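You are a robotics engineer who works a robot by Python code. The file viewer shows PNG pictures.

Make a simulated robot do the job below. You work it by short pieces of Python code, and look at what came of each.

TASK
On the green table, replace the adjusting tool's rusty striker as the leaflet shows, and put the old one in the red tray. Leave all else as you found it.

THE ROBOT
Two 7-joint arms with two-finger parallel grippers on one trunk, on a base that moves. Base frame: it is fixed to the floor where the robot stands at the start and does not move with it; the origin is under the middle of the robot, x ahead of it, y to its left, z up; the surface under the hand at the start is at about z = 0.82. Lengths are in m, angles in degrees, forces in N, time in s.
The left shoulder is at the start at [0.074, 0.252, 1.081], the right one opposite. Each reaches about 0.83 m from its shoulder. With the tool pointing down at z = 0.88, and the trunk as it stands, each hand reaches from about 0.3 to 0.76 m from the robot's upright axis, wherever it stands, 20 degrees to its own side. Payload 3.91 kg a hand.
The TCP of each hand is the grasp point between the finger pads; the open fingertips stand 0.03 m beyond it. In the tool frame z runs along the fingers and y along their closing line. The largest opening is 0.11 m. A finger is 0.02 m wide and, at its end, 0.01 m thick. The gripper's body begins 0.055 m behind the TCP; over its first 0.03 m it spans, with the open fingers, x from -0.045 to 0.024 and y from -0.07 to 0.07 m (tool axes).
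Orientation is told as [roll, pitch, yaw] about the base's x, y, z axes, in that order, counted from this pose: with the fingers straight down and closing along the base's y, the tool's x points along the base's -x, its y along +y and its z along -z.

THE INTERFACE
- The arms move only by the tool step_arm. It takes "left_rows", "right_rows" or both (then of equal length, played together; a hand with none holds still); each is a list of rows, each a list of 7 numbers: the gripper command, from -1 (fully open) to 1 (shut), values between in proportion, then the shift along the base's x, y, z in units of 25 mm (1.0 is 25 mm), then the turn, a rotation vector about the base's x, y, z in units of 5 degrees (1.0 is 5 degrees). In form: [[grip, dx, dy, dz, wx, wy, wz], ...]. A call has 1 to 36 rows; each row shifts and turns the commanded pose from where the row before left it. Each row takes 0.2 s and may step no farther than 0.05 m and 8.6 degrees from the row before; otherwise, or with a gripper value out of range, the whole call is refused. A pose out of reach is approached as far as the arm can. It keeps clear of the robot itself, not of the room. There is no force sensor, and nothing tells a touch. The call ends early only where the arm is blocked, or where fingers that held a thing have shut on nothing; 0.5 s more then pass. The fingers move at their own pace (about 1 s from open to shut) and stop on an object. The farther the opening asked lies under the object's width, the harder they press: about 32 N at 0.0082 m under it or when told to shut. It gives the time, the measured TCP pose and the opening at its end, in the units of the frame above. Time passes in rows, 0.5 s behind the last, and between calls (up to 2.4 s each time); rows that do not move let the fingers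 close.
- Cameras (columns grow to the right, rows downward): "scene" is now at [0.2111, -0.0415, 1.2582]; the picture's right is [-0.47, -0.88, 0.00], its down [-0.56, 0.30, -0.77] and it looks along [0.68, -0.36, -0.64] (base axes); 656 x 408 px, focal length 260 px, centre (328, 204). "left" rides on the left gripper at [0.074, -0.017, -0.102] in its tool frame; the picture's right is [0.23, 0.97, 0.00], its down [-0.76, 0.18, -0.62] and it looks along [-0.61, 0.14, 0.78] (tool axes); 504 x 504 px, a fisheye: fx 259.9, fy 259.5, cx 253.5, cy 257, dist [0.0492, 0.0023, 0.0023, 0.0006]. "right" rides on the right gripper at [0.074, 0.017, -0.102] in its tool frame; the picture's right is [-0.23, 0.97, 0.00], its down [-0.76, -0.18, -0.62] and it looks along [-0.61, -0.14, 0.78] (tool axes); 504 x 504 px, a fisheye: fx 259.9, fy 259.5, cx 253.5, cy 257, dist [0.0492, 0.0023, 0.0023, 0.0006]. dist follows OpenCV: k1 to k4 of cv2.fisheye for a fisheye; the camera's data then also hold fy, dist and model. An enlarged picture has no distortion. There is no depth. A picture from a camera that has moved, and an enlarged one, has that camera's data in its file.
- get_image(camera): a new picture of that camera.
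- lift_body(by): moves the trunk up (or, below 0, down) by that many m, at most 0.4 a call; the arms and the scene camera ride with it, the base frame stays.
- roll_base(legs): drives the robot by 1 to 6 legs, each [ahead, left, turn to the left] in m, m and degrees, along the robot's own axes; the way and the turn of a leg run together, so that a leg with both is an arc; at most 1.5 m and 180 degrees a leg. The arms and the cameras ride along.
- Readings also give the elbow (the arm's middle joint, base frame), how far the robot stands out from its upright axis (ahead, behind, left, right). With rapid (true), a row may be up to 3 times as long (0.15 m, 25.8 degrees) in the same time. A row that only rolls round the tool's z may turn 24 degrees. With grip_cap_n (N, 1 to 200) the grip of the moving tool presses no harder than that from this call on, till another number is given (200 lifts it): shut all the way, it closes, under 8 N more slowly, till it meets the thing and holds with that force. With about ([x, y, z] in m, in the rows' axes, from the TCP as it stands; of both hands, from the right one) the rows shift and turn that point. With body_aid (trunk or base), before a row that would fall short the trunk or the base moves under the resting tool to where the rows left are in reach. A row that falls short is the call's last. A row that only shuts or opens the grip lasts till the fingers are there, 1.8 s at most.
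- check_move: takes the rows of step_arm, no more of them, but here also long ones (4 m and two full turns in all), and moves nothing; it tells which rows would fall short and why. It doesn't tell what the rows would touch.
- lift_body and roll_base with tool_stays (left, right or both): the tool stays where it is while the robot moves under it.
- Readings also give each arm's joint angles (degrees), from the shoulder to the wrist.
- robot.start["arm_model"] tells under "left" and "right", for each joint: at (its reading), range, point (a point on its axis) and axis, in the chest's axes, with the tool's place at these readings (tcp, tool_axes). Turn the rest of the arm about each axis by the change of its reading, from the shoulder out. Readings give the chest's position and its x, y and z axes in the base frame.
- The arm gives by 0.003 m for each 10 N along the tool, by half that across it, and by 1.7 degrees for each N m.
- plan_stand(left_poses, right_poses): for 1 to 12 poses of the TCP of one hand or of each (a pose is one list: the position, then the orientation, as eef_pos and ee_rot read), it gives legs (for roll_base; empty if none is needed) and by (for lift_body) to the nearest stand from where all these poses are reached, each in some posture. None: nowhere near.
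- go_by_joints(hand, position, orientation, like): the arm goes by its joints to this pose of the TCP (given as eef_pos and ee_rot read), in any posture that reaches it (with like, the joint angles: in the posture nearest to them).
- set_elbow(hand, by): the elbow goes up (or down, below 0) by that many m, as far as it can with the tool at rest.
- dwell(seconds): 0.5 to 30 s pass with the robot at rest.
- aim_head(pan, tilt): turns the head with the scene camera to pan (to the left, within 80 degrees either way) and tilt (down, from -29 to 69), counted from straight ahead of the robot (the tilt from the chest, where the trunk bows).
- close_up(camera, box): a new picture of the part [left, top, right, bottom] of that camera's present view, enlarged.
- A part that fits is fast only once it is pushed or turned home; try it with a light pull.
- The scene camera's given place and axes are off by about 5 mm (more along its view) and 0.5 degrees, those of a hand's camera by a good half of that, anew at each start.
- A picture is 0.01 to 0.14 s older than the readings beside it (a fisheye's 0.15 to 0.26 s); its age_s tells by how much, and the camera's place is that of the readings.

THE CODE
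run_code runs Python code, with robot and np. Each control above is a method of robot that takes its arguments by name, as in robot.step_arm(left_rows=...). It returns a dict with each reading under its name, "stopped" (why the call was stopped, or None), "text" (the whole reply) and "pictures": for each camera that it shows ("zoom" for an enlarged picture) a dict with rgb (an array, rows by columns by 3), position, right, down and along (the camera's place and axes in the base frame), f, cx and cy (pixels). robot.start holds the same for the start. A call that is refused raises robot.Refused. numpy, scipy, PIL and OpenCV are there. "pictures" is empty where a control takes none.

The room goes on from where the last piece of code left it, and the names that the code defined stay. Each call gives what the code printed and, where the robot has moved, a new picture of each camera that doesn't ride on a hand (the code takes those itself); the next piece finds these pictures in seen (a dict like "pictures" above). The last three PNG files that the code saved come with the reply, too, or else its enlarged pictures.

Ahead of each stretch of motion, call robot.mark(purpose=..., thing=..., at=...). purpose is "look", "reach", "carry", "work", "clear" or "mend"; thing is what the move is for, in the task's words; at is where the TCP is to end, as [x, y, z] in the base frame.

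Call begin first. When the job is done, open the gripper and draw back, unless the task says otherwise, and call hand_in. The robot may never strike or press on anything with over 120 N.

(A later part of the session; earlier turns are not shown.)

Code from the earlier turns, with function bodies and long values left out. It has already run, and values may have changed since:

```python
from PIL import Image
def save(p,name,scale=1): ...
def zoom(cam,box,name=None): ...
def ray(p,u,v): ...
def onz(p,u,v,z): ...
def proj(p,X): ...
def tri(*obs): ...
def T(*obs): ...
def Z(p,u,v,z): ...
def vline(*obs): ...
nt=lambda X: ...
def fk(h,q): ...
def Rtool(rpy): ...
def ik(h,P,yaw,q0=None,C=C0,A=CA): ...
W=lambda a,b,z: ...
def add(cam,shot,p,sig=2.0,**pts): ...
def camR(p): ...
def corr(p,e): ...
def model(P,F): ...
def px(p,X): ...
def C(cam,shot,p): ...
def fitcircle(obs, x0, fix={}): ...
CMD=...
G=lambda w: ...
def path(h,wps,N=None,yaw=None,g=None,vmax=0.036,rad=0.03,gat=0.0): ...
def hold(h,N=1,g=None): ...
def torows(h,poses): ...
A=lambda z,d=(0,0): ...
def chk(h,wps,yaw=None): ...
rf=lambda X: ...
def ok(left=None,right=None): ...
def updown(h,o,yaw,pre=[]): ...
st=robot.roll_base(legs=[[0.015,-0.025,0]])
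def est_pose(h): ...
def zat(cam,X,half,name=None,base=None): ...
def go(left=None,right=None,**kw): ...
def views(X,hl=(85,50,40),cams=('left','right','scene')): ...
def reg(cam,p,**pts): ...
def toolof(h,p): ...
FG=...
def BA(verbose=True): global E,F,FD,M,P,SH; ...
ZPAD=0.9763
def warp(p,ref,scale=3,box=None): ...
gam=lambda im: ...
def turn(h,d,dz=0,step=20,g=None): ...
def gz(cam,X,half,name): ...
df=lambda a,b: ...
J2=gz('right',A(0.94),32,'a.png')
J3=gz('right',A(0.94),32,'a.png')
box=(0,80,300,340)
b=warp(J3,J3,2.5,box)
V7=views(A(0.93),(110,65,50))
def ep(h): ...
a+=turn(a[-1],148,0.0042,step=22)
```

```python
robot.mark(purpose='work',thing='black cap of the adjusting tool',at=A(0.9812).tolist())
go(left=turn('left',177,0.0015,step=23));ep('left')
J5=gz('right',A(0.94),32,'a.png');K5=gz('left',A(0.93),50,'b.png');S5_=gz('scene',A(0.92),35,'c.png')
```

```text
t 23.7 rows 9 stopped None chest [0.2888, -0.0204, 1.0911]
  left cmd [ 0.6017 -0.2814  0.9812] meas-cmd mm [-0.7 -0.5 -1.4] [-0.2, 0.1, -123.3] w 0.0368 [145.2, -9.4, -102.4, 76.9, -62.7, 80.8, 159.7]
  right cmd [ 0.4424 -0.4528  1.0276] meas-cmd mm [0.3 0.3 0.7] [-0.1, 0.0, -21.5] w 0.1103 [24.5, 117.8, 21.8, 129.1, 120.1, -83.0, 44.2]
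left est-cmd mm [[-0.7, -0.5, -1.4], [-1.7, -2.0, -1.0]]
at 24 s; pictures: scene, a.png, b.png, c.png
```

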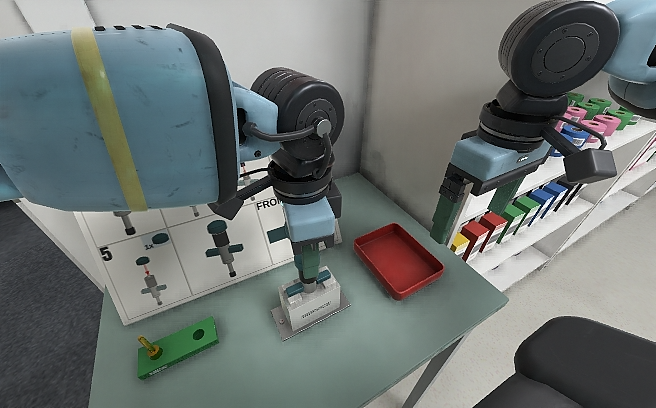

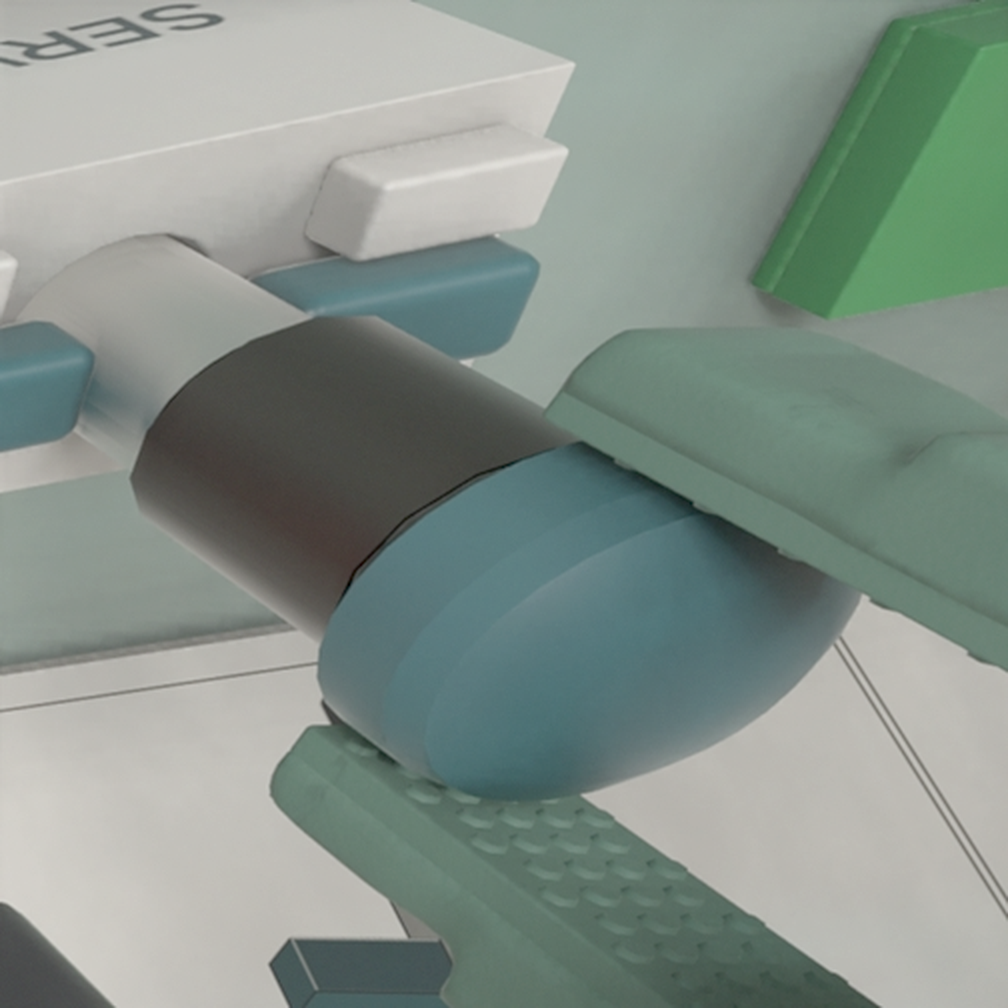

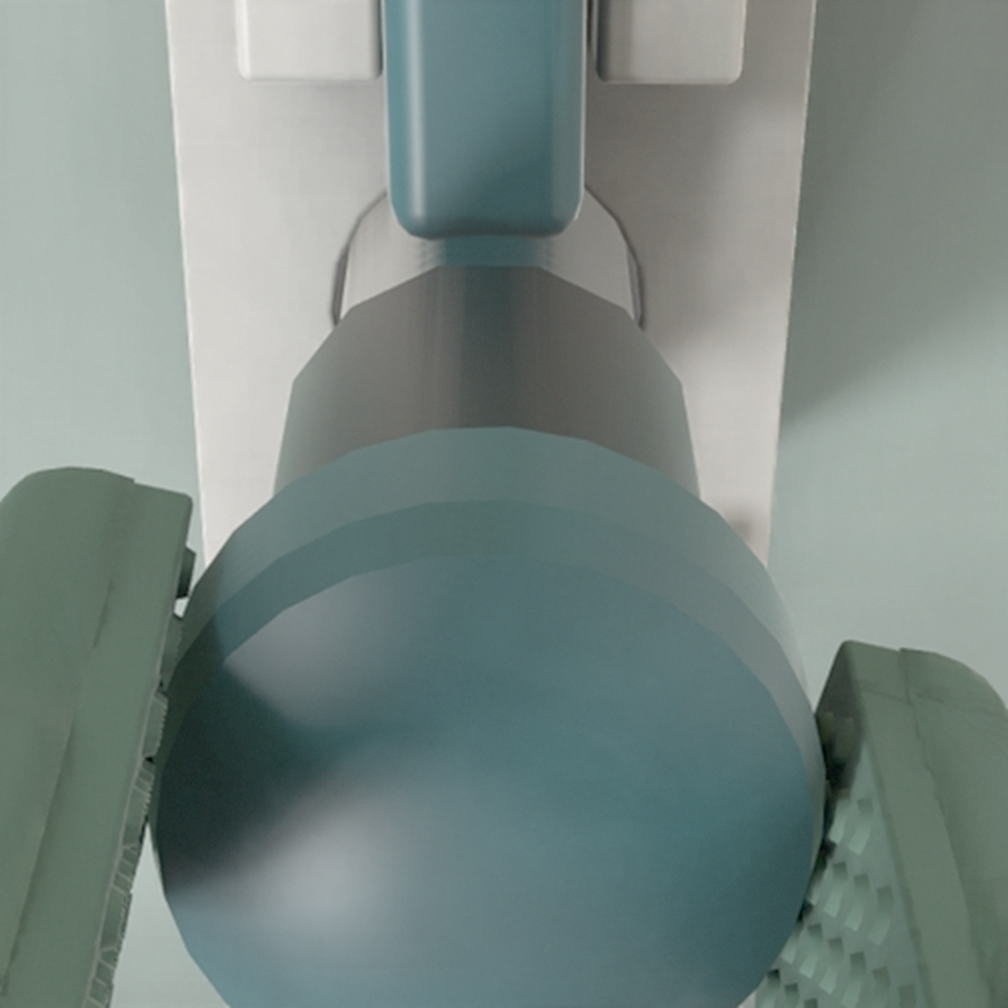

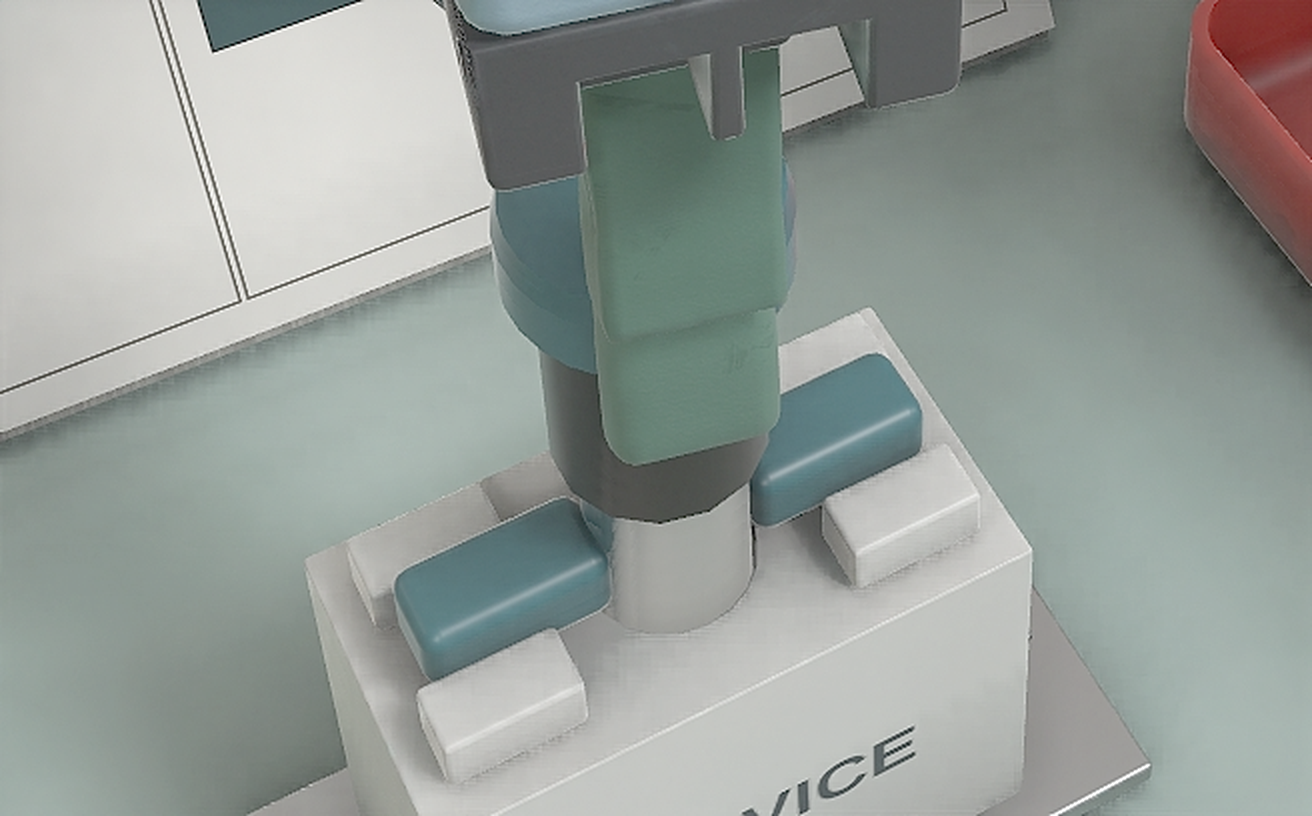

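```python
robot.mark(purpose='work',thing='black cap of the adjusting tool',at=A(0.982).tolist())
a=[(A(0.978),CMD['left']['yaw'],1.0)];a+=hold(a[-1],1,G(0.05));a+=turn(a[-1],-325,0.0,step=23.5)
go(left=a);ep('left');V8=[zat(c,A(0.93),h) for c,h in zip(('left','right','scene'),(110,65,50))]
a=hold('left',1,1.0);a+=turn(a[-1],185,0.0045,step=23.5)
go(left=a);ep('left')
J6=gz('right',A(0.94),32,'a.png');K6=gz('left',A(0.93),50,'b.png');S6_=gz('scene',A(0.92),35,'c.png')
```

```text
t 27.6 rows 17 stopped None chest [0.2886, -0.0203, 1.0911]
  left cmd [ 0.6017 -0.2814  0.978 ] meas-cmd mm [-0.4 -0.3 -0.6] [-0.1, -0.2, -88.5] w 0.0509 [127.8, -8.3, -82.4, 77.6, -84.9, 97.6, -160.3]
  right cmd [ 0.4424 -0.4528  1.0276] meas-cmd mm [0.1 0.4 0.7] [-0.1, 0.0, -21.5] w 0.1103 [24.5, 117.8, 21.8, 129.1, 120.1, -83.0, 44.2]
left est-cmd mm [[-0.4, -0.3, -0.6], [-0.7, -0.6, -1.6]]
t 30.3 rows 10 stopped None chest [0.289, -0.0201, 1.0892]
  left cmd [ 0.6017 -0.2814  0.9825] meas-cmd mm [-0.6  0.5 -2.7] [-0.2, 0.0, 96.5] w 0.0368 [135.5, -8.1, -90.2, 77.3, -75.9, 91.0, 23.5]
  right cmd [ 0.4424 -0.4528  1.0276] meas-cmd mm [0.2 0.3 0.7] [-0.1, 0.0, -21.5] w 0.1103 [24.7, 117.8, 21.9, 129.0, 120.3, -83.2, 44.1]
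left est-cmd mm [[-0.6, 0.5, -2.7], [-1.1, 1.6, -1.9]]
at 30 s; pictures: scene, a.png, b.png, c.png
```

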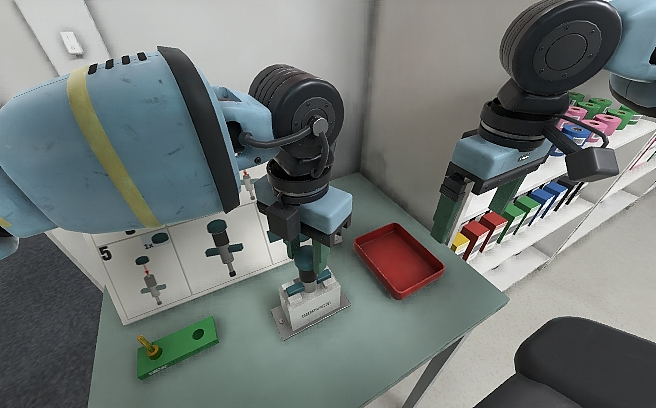

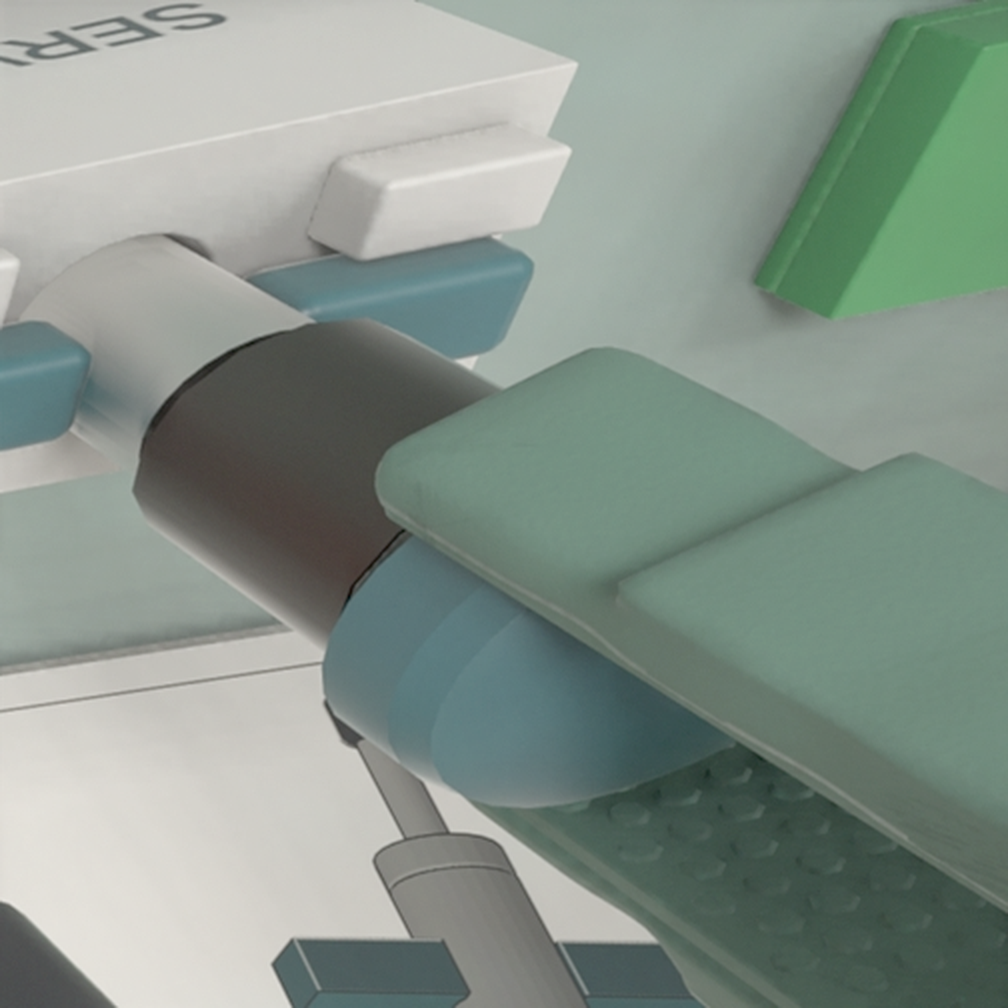

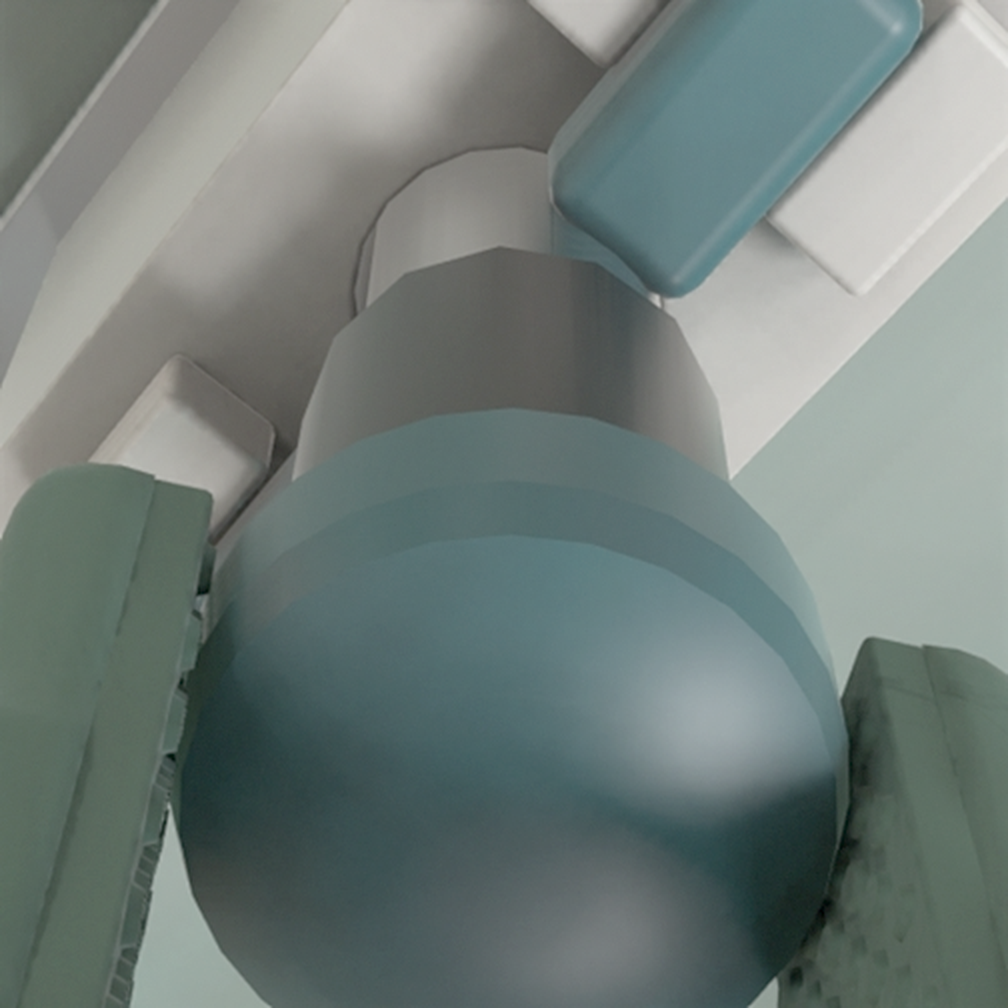

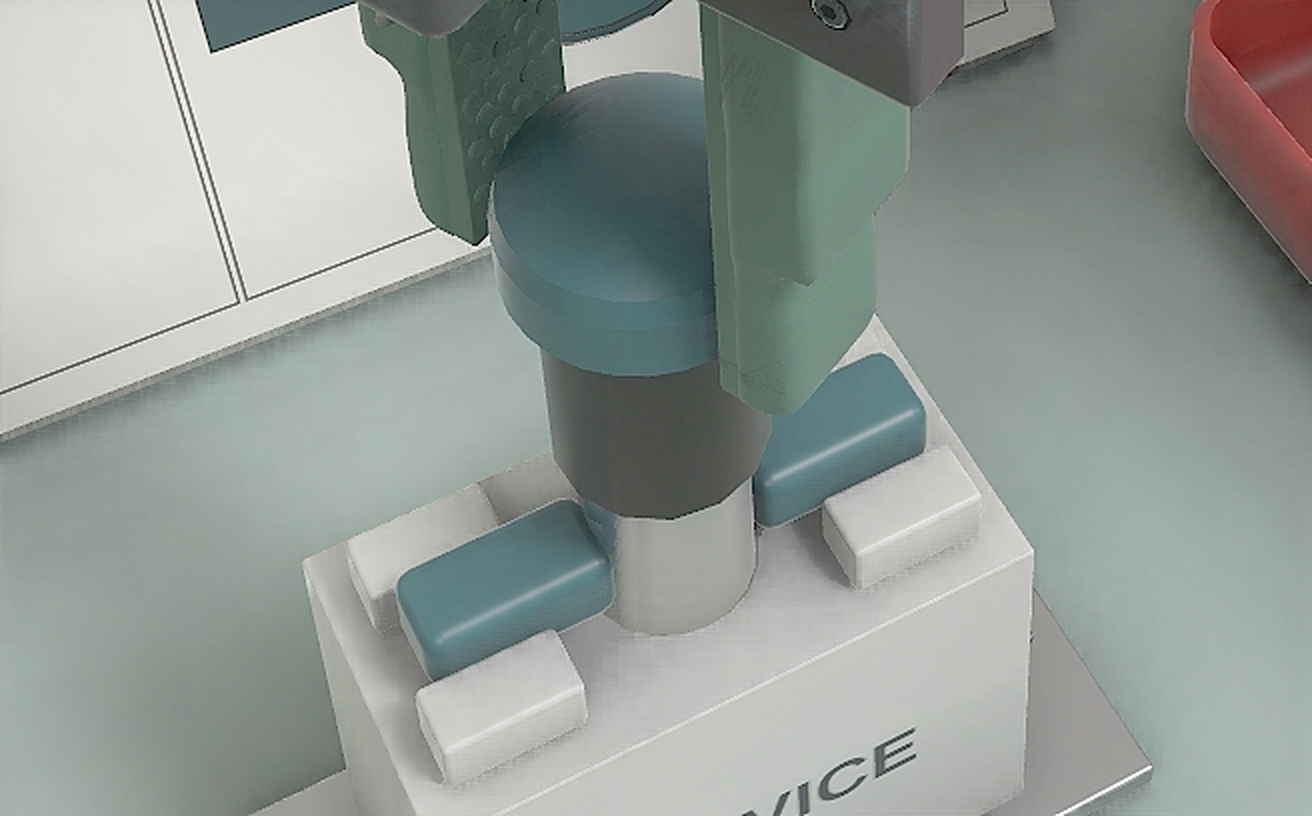

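```python
robot.mark(purpose='work',thing='black cap of the adjusting tool',at=A(0.9833).tolist())
go(left=turn('left',141,0.0008,step=23.6));ep('left')
J7=gz('right',A(0.94),32,'a.png');K7=zat('left',A(0.93),50);S7_=gz('scene',A(0.92),35,'c.png')
```

```text
t 32.1 rows 7 stopped None chest [0.2889, -0.0202, 1.0908]
  left cmd [ 0.6017 -0.2814  0.9833] meas-cmd mm [-0.7  0.3 -1.6] [-0.3, -0.1, -122.5] w 0.0368 [145.4, -9.2, -102.2, 76.9, -62.3, 80.8, 160.3]
  right cmd [ 0.4424 -0.4528  1.0276] meas-cmd mm [0.3 0.3 0.7] [-0.1, 0.0, -21.5] w 0.1103 [24.5, 117.8, 21.8, 129.1, 120.1, -83.0, 44.2]
left est-cmd mm [[-0.7, 0.3, -1.6], [-0.4, 0.9, -1.1]]
at 32 s; pictures: scene, a.png, c.png
```

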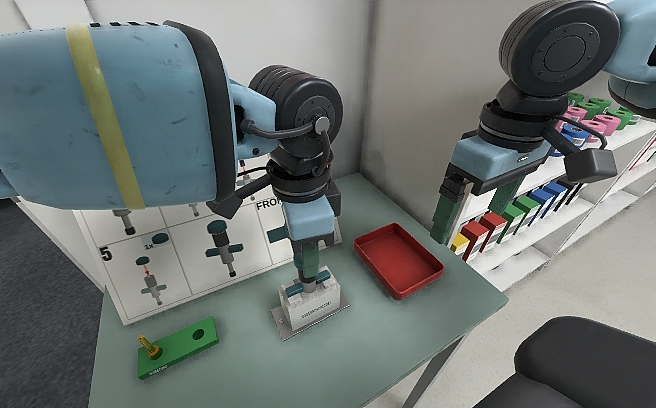

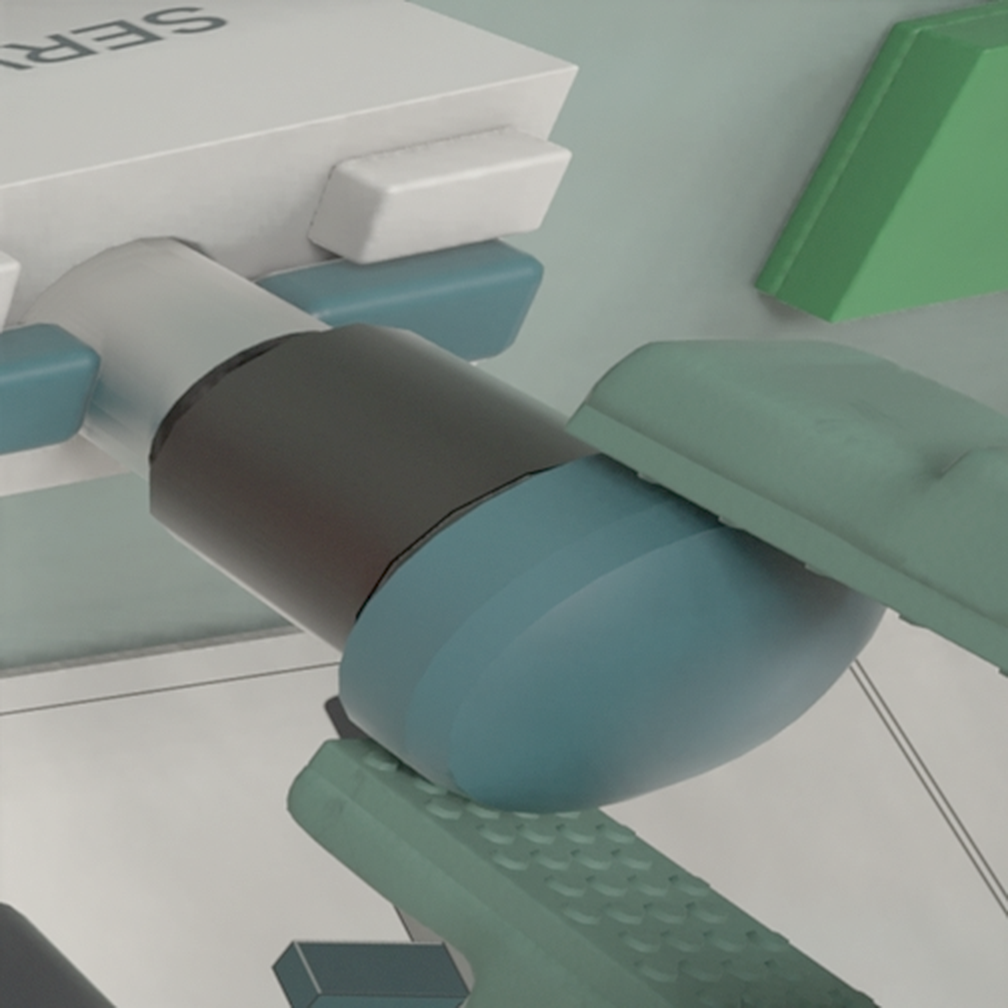

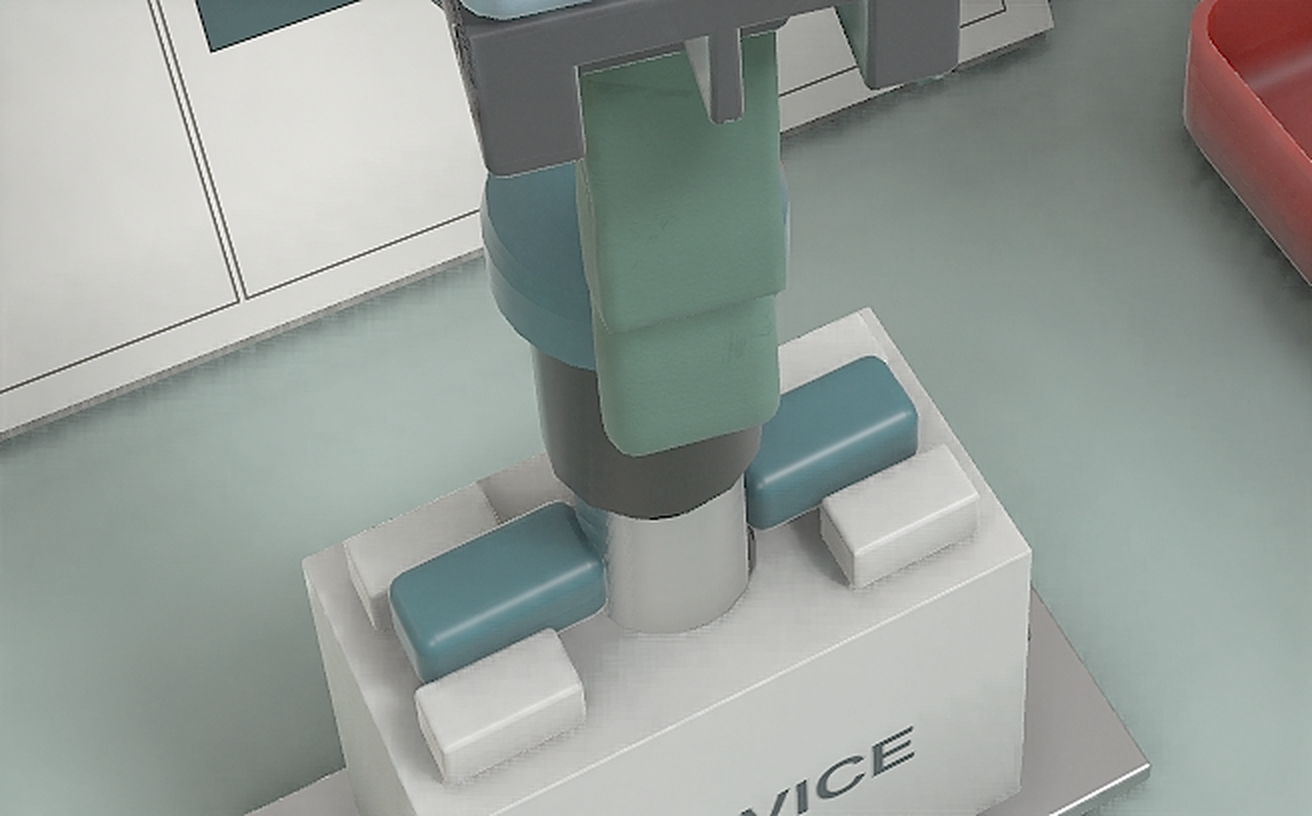

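```python
robot.mark(purpose='work',thing='black cap of the adjusting tool',at=A(0.9847).tolist())
a=[(A(0.980),CMD['left']['yaw'],1.0)];a+=hold(a[-1],1,G(0.05));a+=turn(a[-1],-326,0.0,step=23.5)
go(left=a);ep('left');V9=[zat(c,A(0.93),h) for c,h in zip(('left','right','scene'),(110,65,50))]
a=hold('left',1,1.0);a+=turn(a[-1],220,0.0047,step=23.5)
go(left=a);ep('left')
J8=gz('right',A(0.94),32,'a.png');K8=gz('left',A(0.93),50,'b.png');S8_=gz('scene',A(0.92),35,'c.png')
```

```text
t 36.2 rows 17 stopped None chest [0.2876, -0.0205, 1.0931]
  left cmd [ 0.6017 -0.2814  0.98  ] meas-cmd mm [ 0.5  0.  -0.1] [-0.2, -0.2, -88.6] w 0.0496 [127.7, -8.4, -82.1, 77.3, -84.8, 98.0, -160.6]
  right cmd [ 0.4424 -0.4528  1.0276] meas-cmd mm [0.1 0.3 0.7] [-0.1, 0.0, -21.5] w 0.1103 [24.3, 117.8, 21.7, 129.1, 119.9, -82.8, 44.2]
left est-cmd mm [[0.5, 0.0, -0.1], [-0.1, 0.9, -0.5]]
t 39.3 rows 12 stopped None chest [0.2883, -0.0187, 1.0909]
  left cmd [ 0.6017 -0.2814  0.9847] meas-cmd mm [-1.   0.8 -0.8] [0.1, 0.1, 131.7] w 0.0369 [137.4, -8.1, -92.5, 77.1, -73.2, 88.9, 57.8]
  right cmd [ 0.4424 -0.4528  1.0276] meas-cmd mm [0.2 0.4 0.6] [-0.1, 0.0, -21.5] w 0.1103 [24.5, 117.8, 21.8, 129.1, 120.1, -83.0, 44.2]
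left est-cmd mm [[-1.0, 0.8, -0.8], [-1.1, 1.1, -0.5]]
at 39 s; pictures: scene, a.png, b.png, c.png
```

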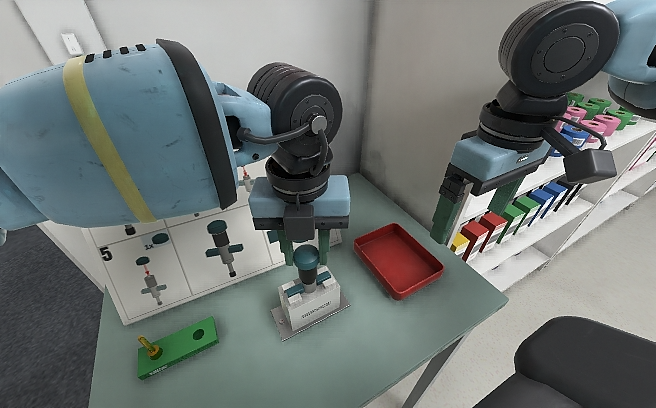

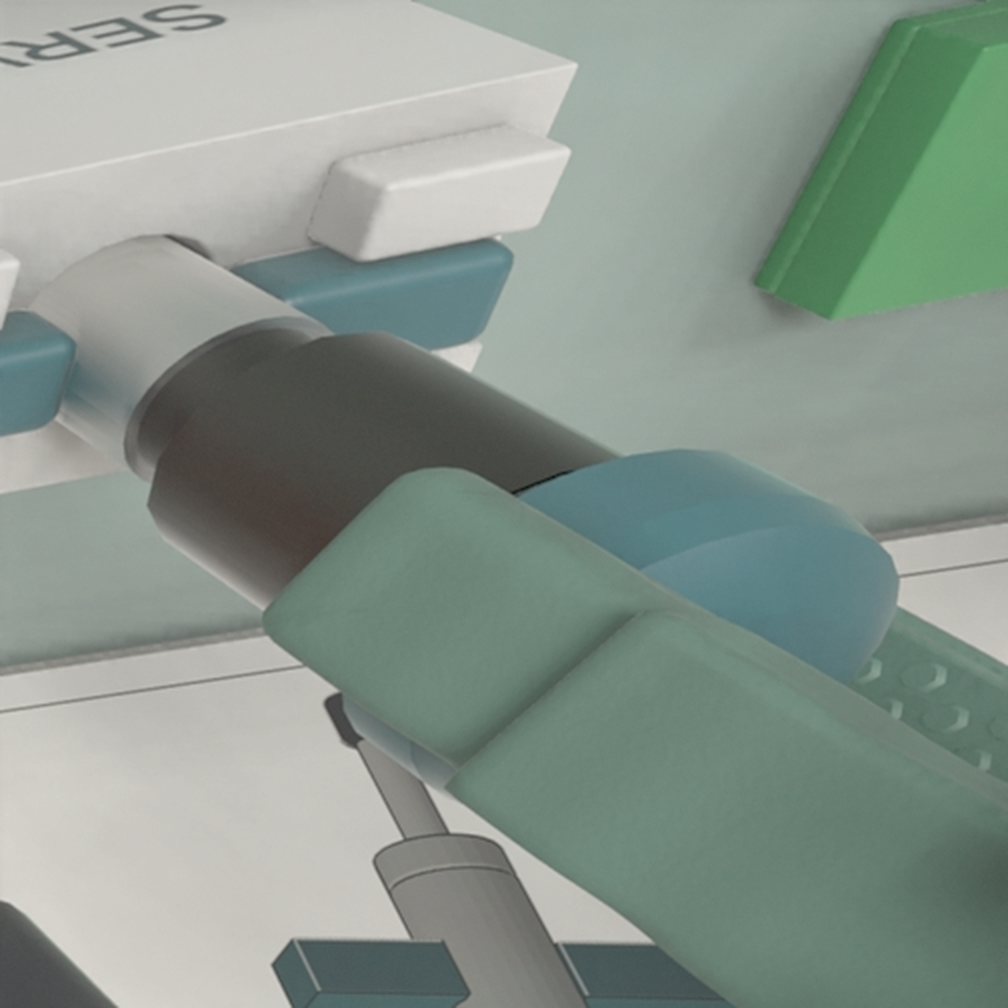

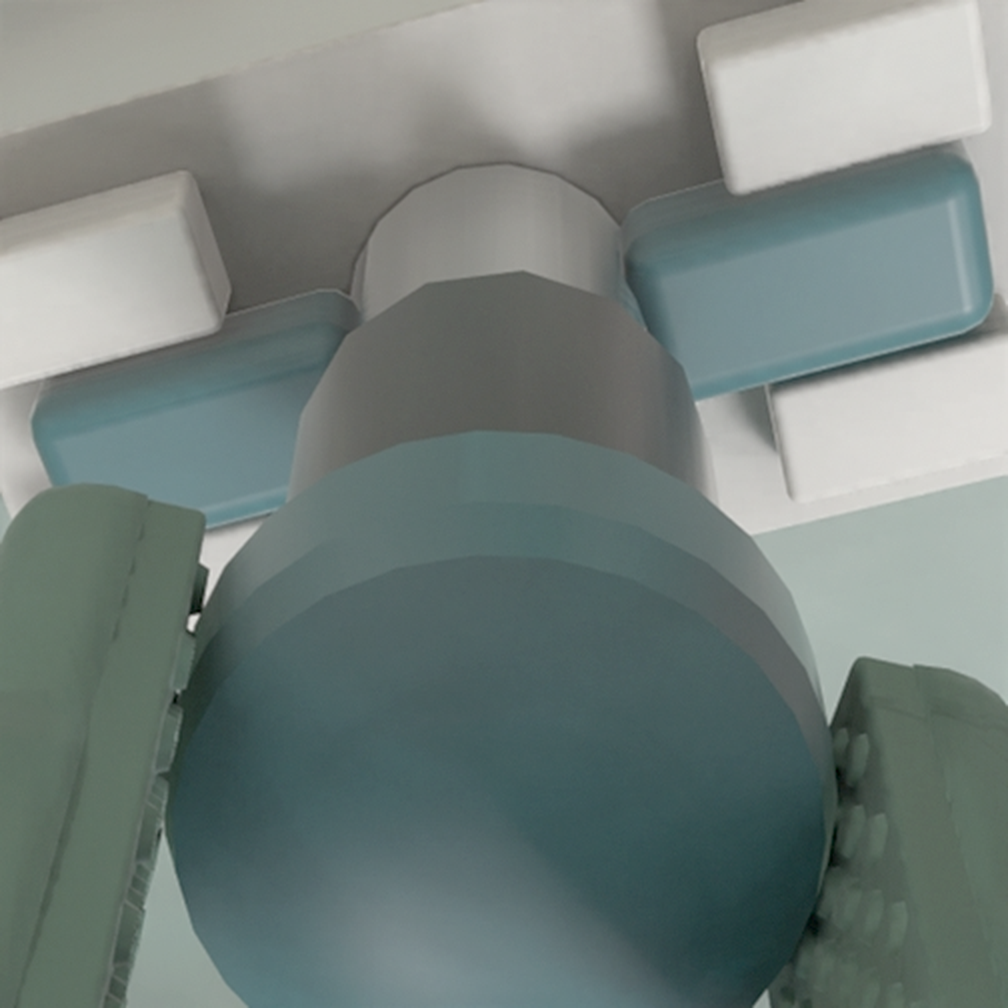

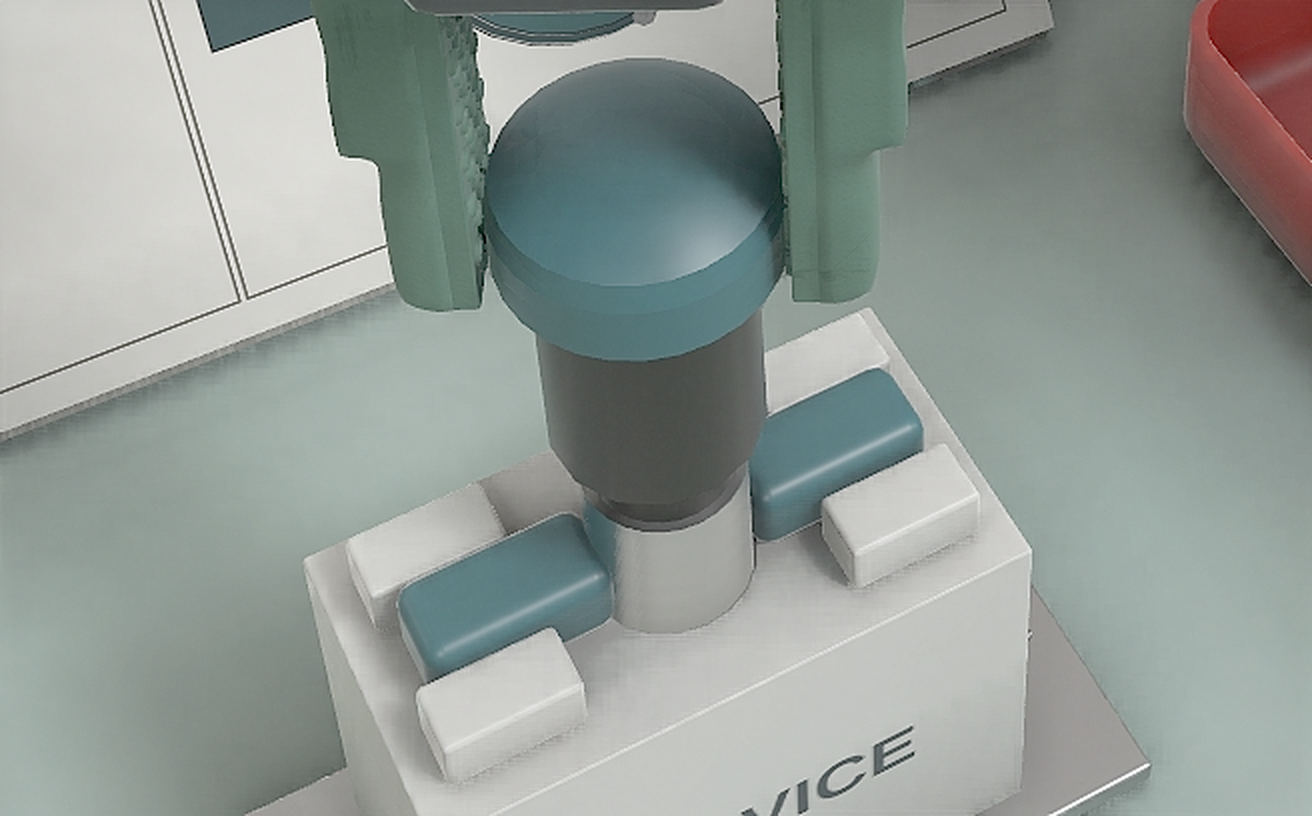

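```python
V10=[zat(c,A(0.93),h) for c,h in zip(('left','right','scene'),(110,65,50))]
robot.mark(purpose='carry',thing='black cap with teal pad',at=A(1.02).tolist())
go(left=path('left',[A(1.02)],N=4));ep('left')
V11=views(A(0.94),(125,70,50))
```

```text
t 40.4 rows 4 stopped None chest [0.2883, -0.0187, 1.0909]
  left cmd [ 0.6017 -0.2814  1.02  ] meas-cmd mm [-0.4  0.5 -0.8] [0.1, 0.1, 131.6] w 0.0369 [140.2, -8.4, -89.9, 74.6, -71.0, 92.3, 56.4]
  right cmd [ 0.4424 -0.4528  1.0276] meas-cmd mm [0.2 0.4 0.7] [-0.1, 0.0, -21.5] w 0.1103 [24.5, 117.8, 21.8, 129.1, 120.1, -83.0, 44.2]
left est-cmd mm [[-0.4, 0.5, -0.8], [-0.1, 1.3, -0.5]]
at 40 s; pictures: scene, a.png, b.png, c.png
```

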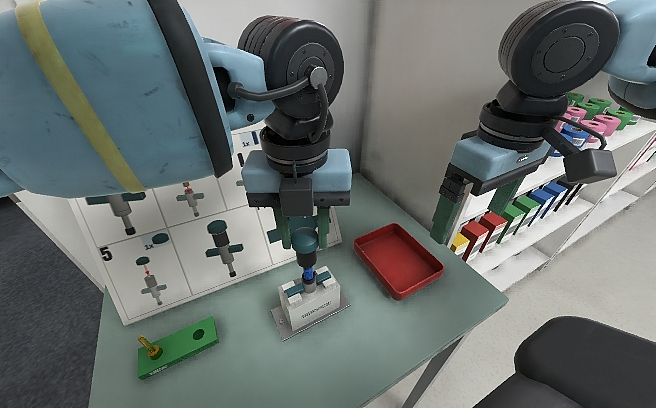

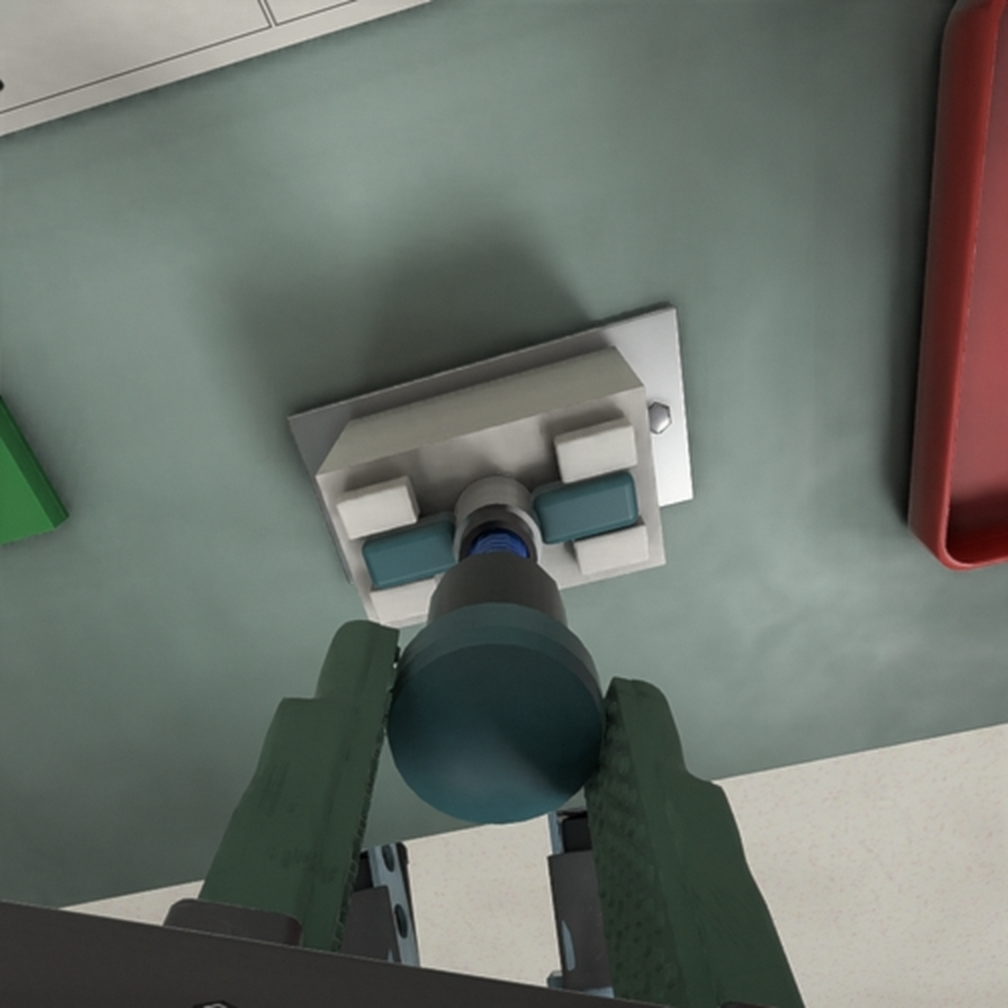

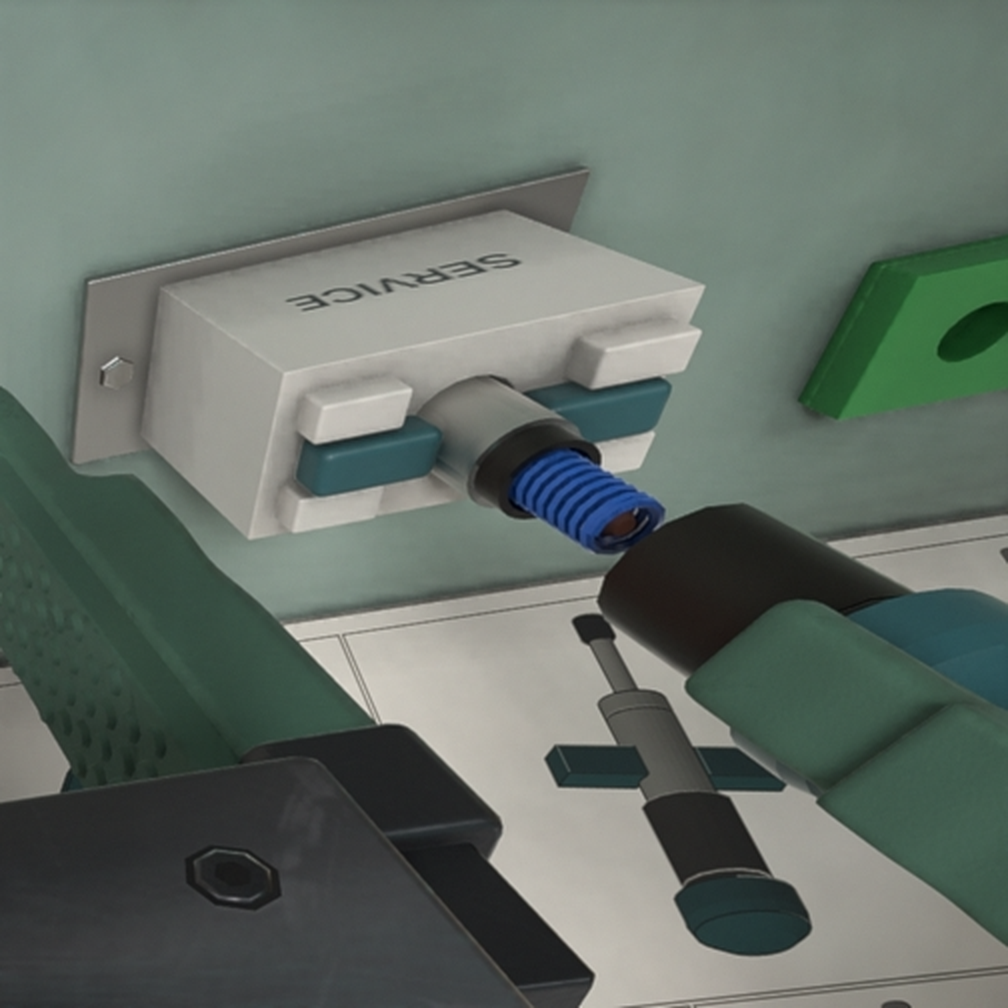

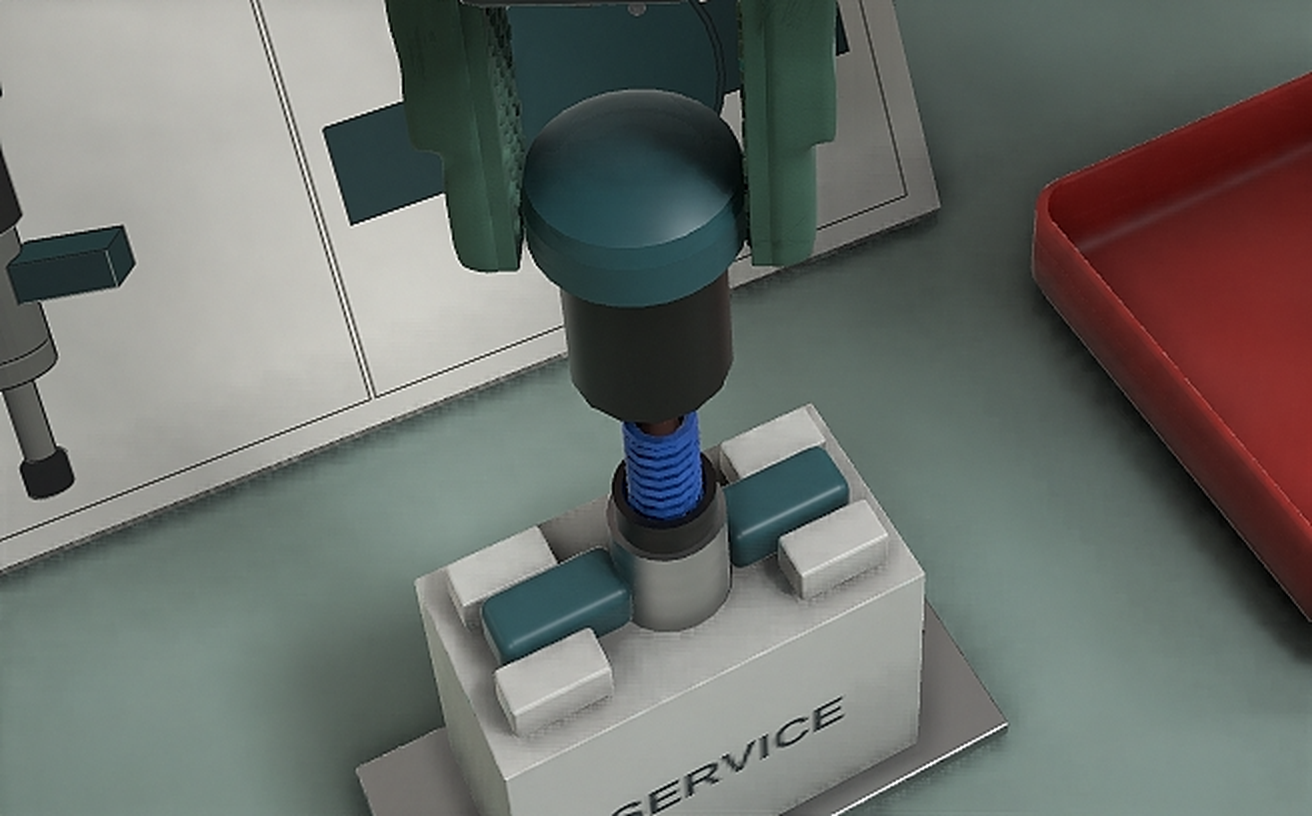

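```python
ol=dict(pBL=(289,418),pBR=(676,307),pFR=(693,498),bBL=(353,420),bBR=(614,347),tBL=(316,475),tBR=(644,387),tFR=(666,563))
add('left',5,V11[0],**ol)
orr=dict(pFR=(89,282),pFL=(589,169),pBR=(73,463),bFR=(163,290),bFL=(505,209),tFR=(283,374),tFL=(705,287),tBR=(249,539),gBR=(838,420))
add('right',5,V11[1],**orr)
os_=dict(pFR=(1007,725),pBL=(356,769),bFR=(918,743),tFR=(925,576),tFL=(507,778),tBL=(415,580),tBR=(811,403),lBR=(941,207),iBR=(907,195))
add('scene',5,V11[2],**os_)
FG.append(('scene',5,V11[2],'left',5,V11[0],0.0369,[((-1,-1),(518,269)),((-1,1),(753,265))]))
FG.append(('left',5,V11[0],'left',5,V11[0],0.0369,[((1,-1),(400,630)),((1,1),(613,678))]))
BA()
l=C('left',5,V11[0]);r=C('right',5,V11[1]);s=C('scene',5,V11[2]);tcp=toolof('left',corr(V11[0],SH[('left',5)]))[0];print('tcp',tcp)
print('cap bottom',fitcircle([(s,[(574,385),(591,406),(623,420),(659,422),(695,411),(722,389),(733,361)]),(r,[(743,503),(704,507),(665,526),(630,549),(605,576),(597,601)]),(l,[(474,553),(504,552),(536,561),(444,571)])],[.602,-.281,.95,.015]))
print('pad bottom',fitcircle([(s,[(640,307),(570,294),(710,284)]),(l,[(497,603),(440,618),(560,622)])],[.602,-.281,.99,.019]))
print('spring top',fitcircle([(r,[(665,513),(648,499),(610,512),(590,541),(606,555),(645,540)]),(s,[(660,442),(632,433),(690,432)])],[.602,-.281,.94,.007]))
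print('body top',fitcircle([(r,[(600,455),(575,440),(535,453),(503,490),(510,517)]),(s,[(665,529),(630,517),(700,515),(715,478),(612,483)])],[.602,-.281,.917,.011]))
print('body shoulder',fitcircle([(r,[(555,419),(510,433),(472,475)]),(s,[(665,560),(625,545),(710,543)])],[.602,-.281,.91,.012]))
```

```text
{'jx': (0.6014, 0.0003), 'jy': (-0.2811, 0.0003), 'ja': (-0.3679, 0.0016), 'pz': (0.8222, 0.0006), 'pa': (0.0296, 0.0001), 'pb': (0.0645, 0.0001), 'ba': (0.0237, 0.0001), 'bb': (0.0448, 0.0001), 'tz': (0.8864, 0.0006), 'gx': (0.7145, 0.0006), 'gy': (-0.0996, 0.0005), 'ga': (-0.3683, 0.002), 'gz': (0.8315, 0.0008), 'g1': (0.0217, 0.0001), 'g2': (0.0549, 0.0001)}
{'tip': array([ 0.7256, -0.0716,  0.8878]), 'sh': array([ 0.7255, -0.0715,  0.8436]), 'hole': array([ 0.7037, -0.1275,  0.8315]), 'lBR': array([ 0.6546, -0.4405,  0.8243]), 'iBR': array([ 0.6608, -0.4335,  0.8305]), 'lBL': array([ 0.8205, -0.0543,  0.8216]), 'iBL': array([ 0.8185, -0.0641,  0.829 ])}
{'scene': array([-0.0027, -0.0019,  0.0035,  0.0064,  0.001 ,  0.003 ]), 'left': array([-0.0001, -0.0008,  0.0051, -0.0037, -0.0012, -0.0057]), 'right': array([-0.001 , -0.0014, -0.0048,  0.0045, -0.0034, -0.0017])} [0.0097 0.001  0.03  ]
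rms 0.7853331997081774
scene 0 bFR [-0.4889  2.5842]
left 0 bFR [ 3.1478 -1.2398]
right 0 bFR [-1.5182 -2.3764]
right 2 pFR [2.22   1.6535]
right 5 bFR [-2.3459 -2.4336]
fing [ 0.2  0.8 -0.3  1.8  1.6 -2.2 -0.6  1.  -0.8 -0.7  0.6  0.5 -0.2  0.3
 -0.3 -0.9  0.5  0.2 -0.2  0.3 -0.  -0.4 -0.2 -0.3  0.3 -0.3  0.3 -0.4
 -1.2 -1.3  0.1  1.6  0.4 -0.7  0.1 -0.2 -0.   0.3  0.1  0.  -0.9  0.1
  0.4 -0.4]
('left', 0) [-0.0002  0.0001  0.0002 -0.0008 -0.0005  0.0003]
('left', 1) [ 0.0016 -0.001  -0.001   0.0019  0.      0.0016]
('left', 2) [ 0.0003 -0.      0.0003 -0.0001 -0.0004  0.0006]
('left', 3) [ 0.      0.0001  0.0003  0.0003 -0.0005  0.0005]
('left', 4) [-0.0001  0.0007 -0.0002 -0.0014  0.0022 -0.0029]
('left', 5) [ 0.0004 -0.001  -0.0005  0.0006  0.0003 -0.0001]
('right', 0) [-0.0004 -0.0004  0.0002  0.0005 -0.0007 -0.0002]
('right', 1) [-0.0001 -0.0002 -0.0002  0.0001 -0.     -0.0001]
('right', 2) [ 0.0008  0.0003 -0.0001 -0.0002  0.0004  0.0001]
('right', 5) [-0.0003 -0.0001 -0.     -0.0001  0.0002  0.    ]
('scene', 0) [ 0.0001 -0.0001 -0.0001 -0.     -0.0004 -0.    ]
('scene', 1) [-0.      0.0002 -0.      0.0001  0.0005 -0.0001]
('scene', 2) [-0.0001 -0.0001 -0.     -0.0002  0.0001  0.0004]
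('scene', 5) [-0.      0.0001  0.0002  0.0002 -0.0001 -0.0001]
tcp [ 0.6023 -0.2811  1.0193]
cap bottom (array([ 0.6023, -0.2817,  0.953 ,  0.0145]), 0.39)
pad bottom (array([ 0.6024, -0.2813,  0.9902,  0.019 ]), 0.05)
spring top (array([ 0.6006, -0.2816,  0.9388,  0.0066]), 0.18)
body top (array([ 0.6013, -0.2813,  0.917 ,  0.0098]), 0.21)
body shoulder (array([ 0.6007, -0.2813,  0.9097,  0.0112]), 0.07)
at 40 s; pictures: none, as the robot has not moved
```

```python
PK=W(0.585,0.07,0)[:2];K=lambda z:np.r_[PK,z]
robot.mark(purpose='carry',thing='black cap with teal pad',at=K(0.8858).tolist())
a=path('left',[K(1.0),K(0.892)],yaw=158.5,rad=0.075);a+=path(a[-1],[K(0.8858)],N=2)
go(left=a);ep('left')
V12=[zat('left',K(0.84),90,'a.png'),zat('scene',K(0.84),35,'b.png')]
SP_s=zat('scene',A(0.90),42,'c.png')
```

```text
t 43.1 rows 12 stopped None chest [0.2884, -0.0187, 1.0904]
  left cmd [ 0.5699 -0.1493  0.8858] meas-cmd mm [-0.4  0.4 -0.2] [0.1, 0.1, 158.3] w 0.0369 [133.9, 10.1, -102.3, 114.7, -82.6, 75.7, 102.2]
  right cmd [ 0.4424 -0.4528  1.0276] meas-cmd mm [0.2 0.3 0.7] [-0.1, 0.0, -21.5] w 0.1103 [24.6, 117.8, 21.8, 129.1, 120.1, -83.0, 44.2]
left est-cmd mm [[-0.4, 0.4, -0.2], [-0.5, 0.3, -0.1]]
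at 43 s; pictures: scene, a.png, b.png, c.png
```

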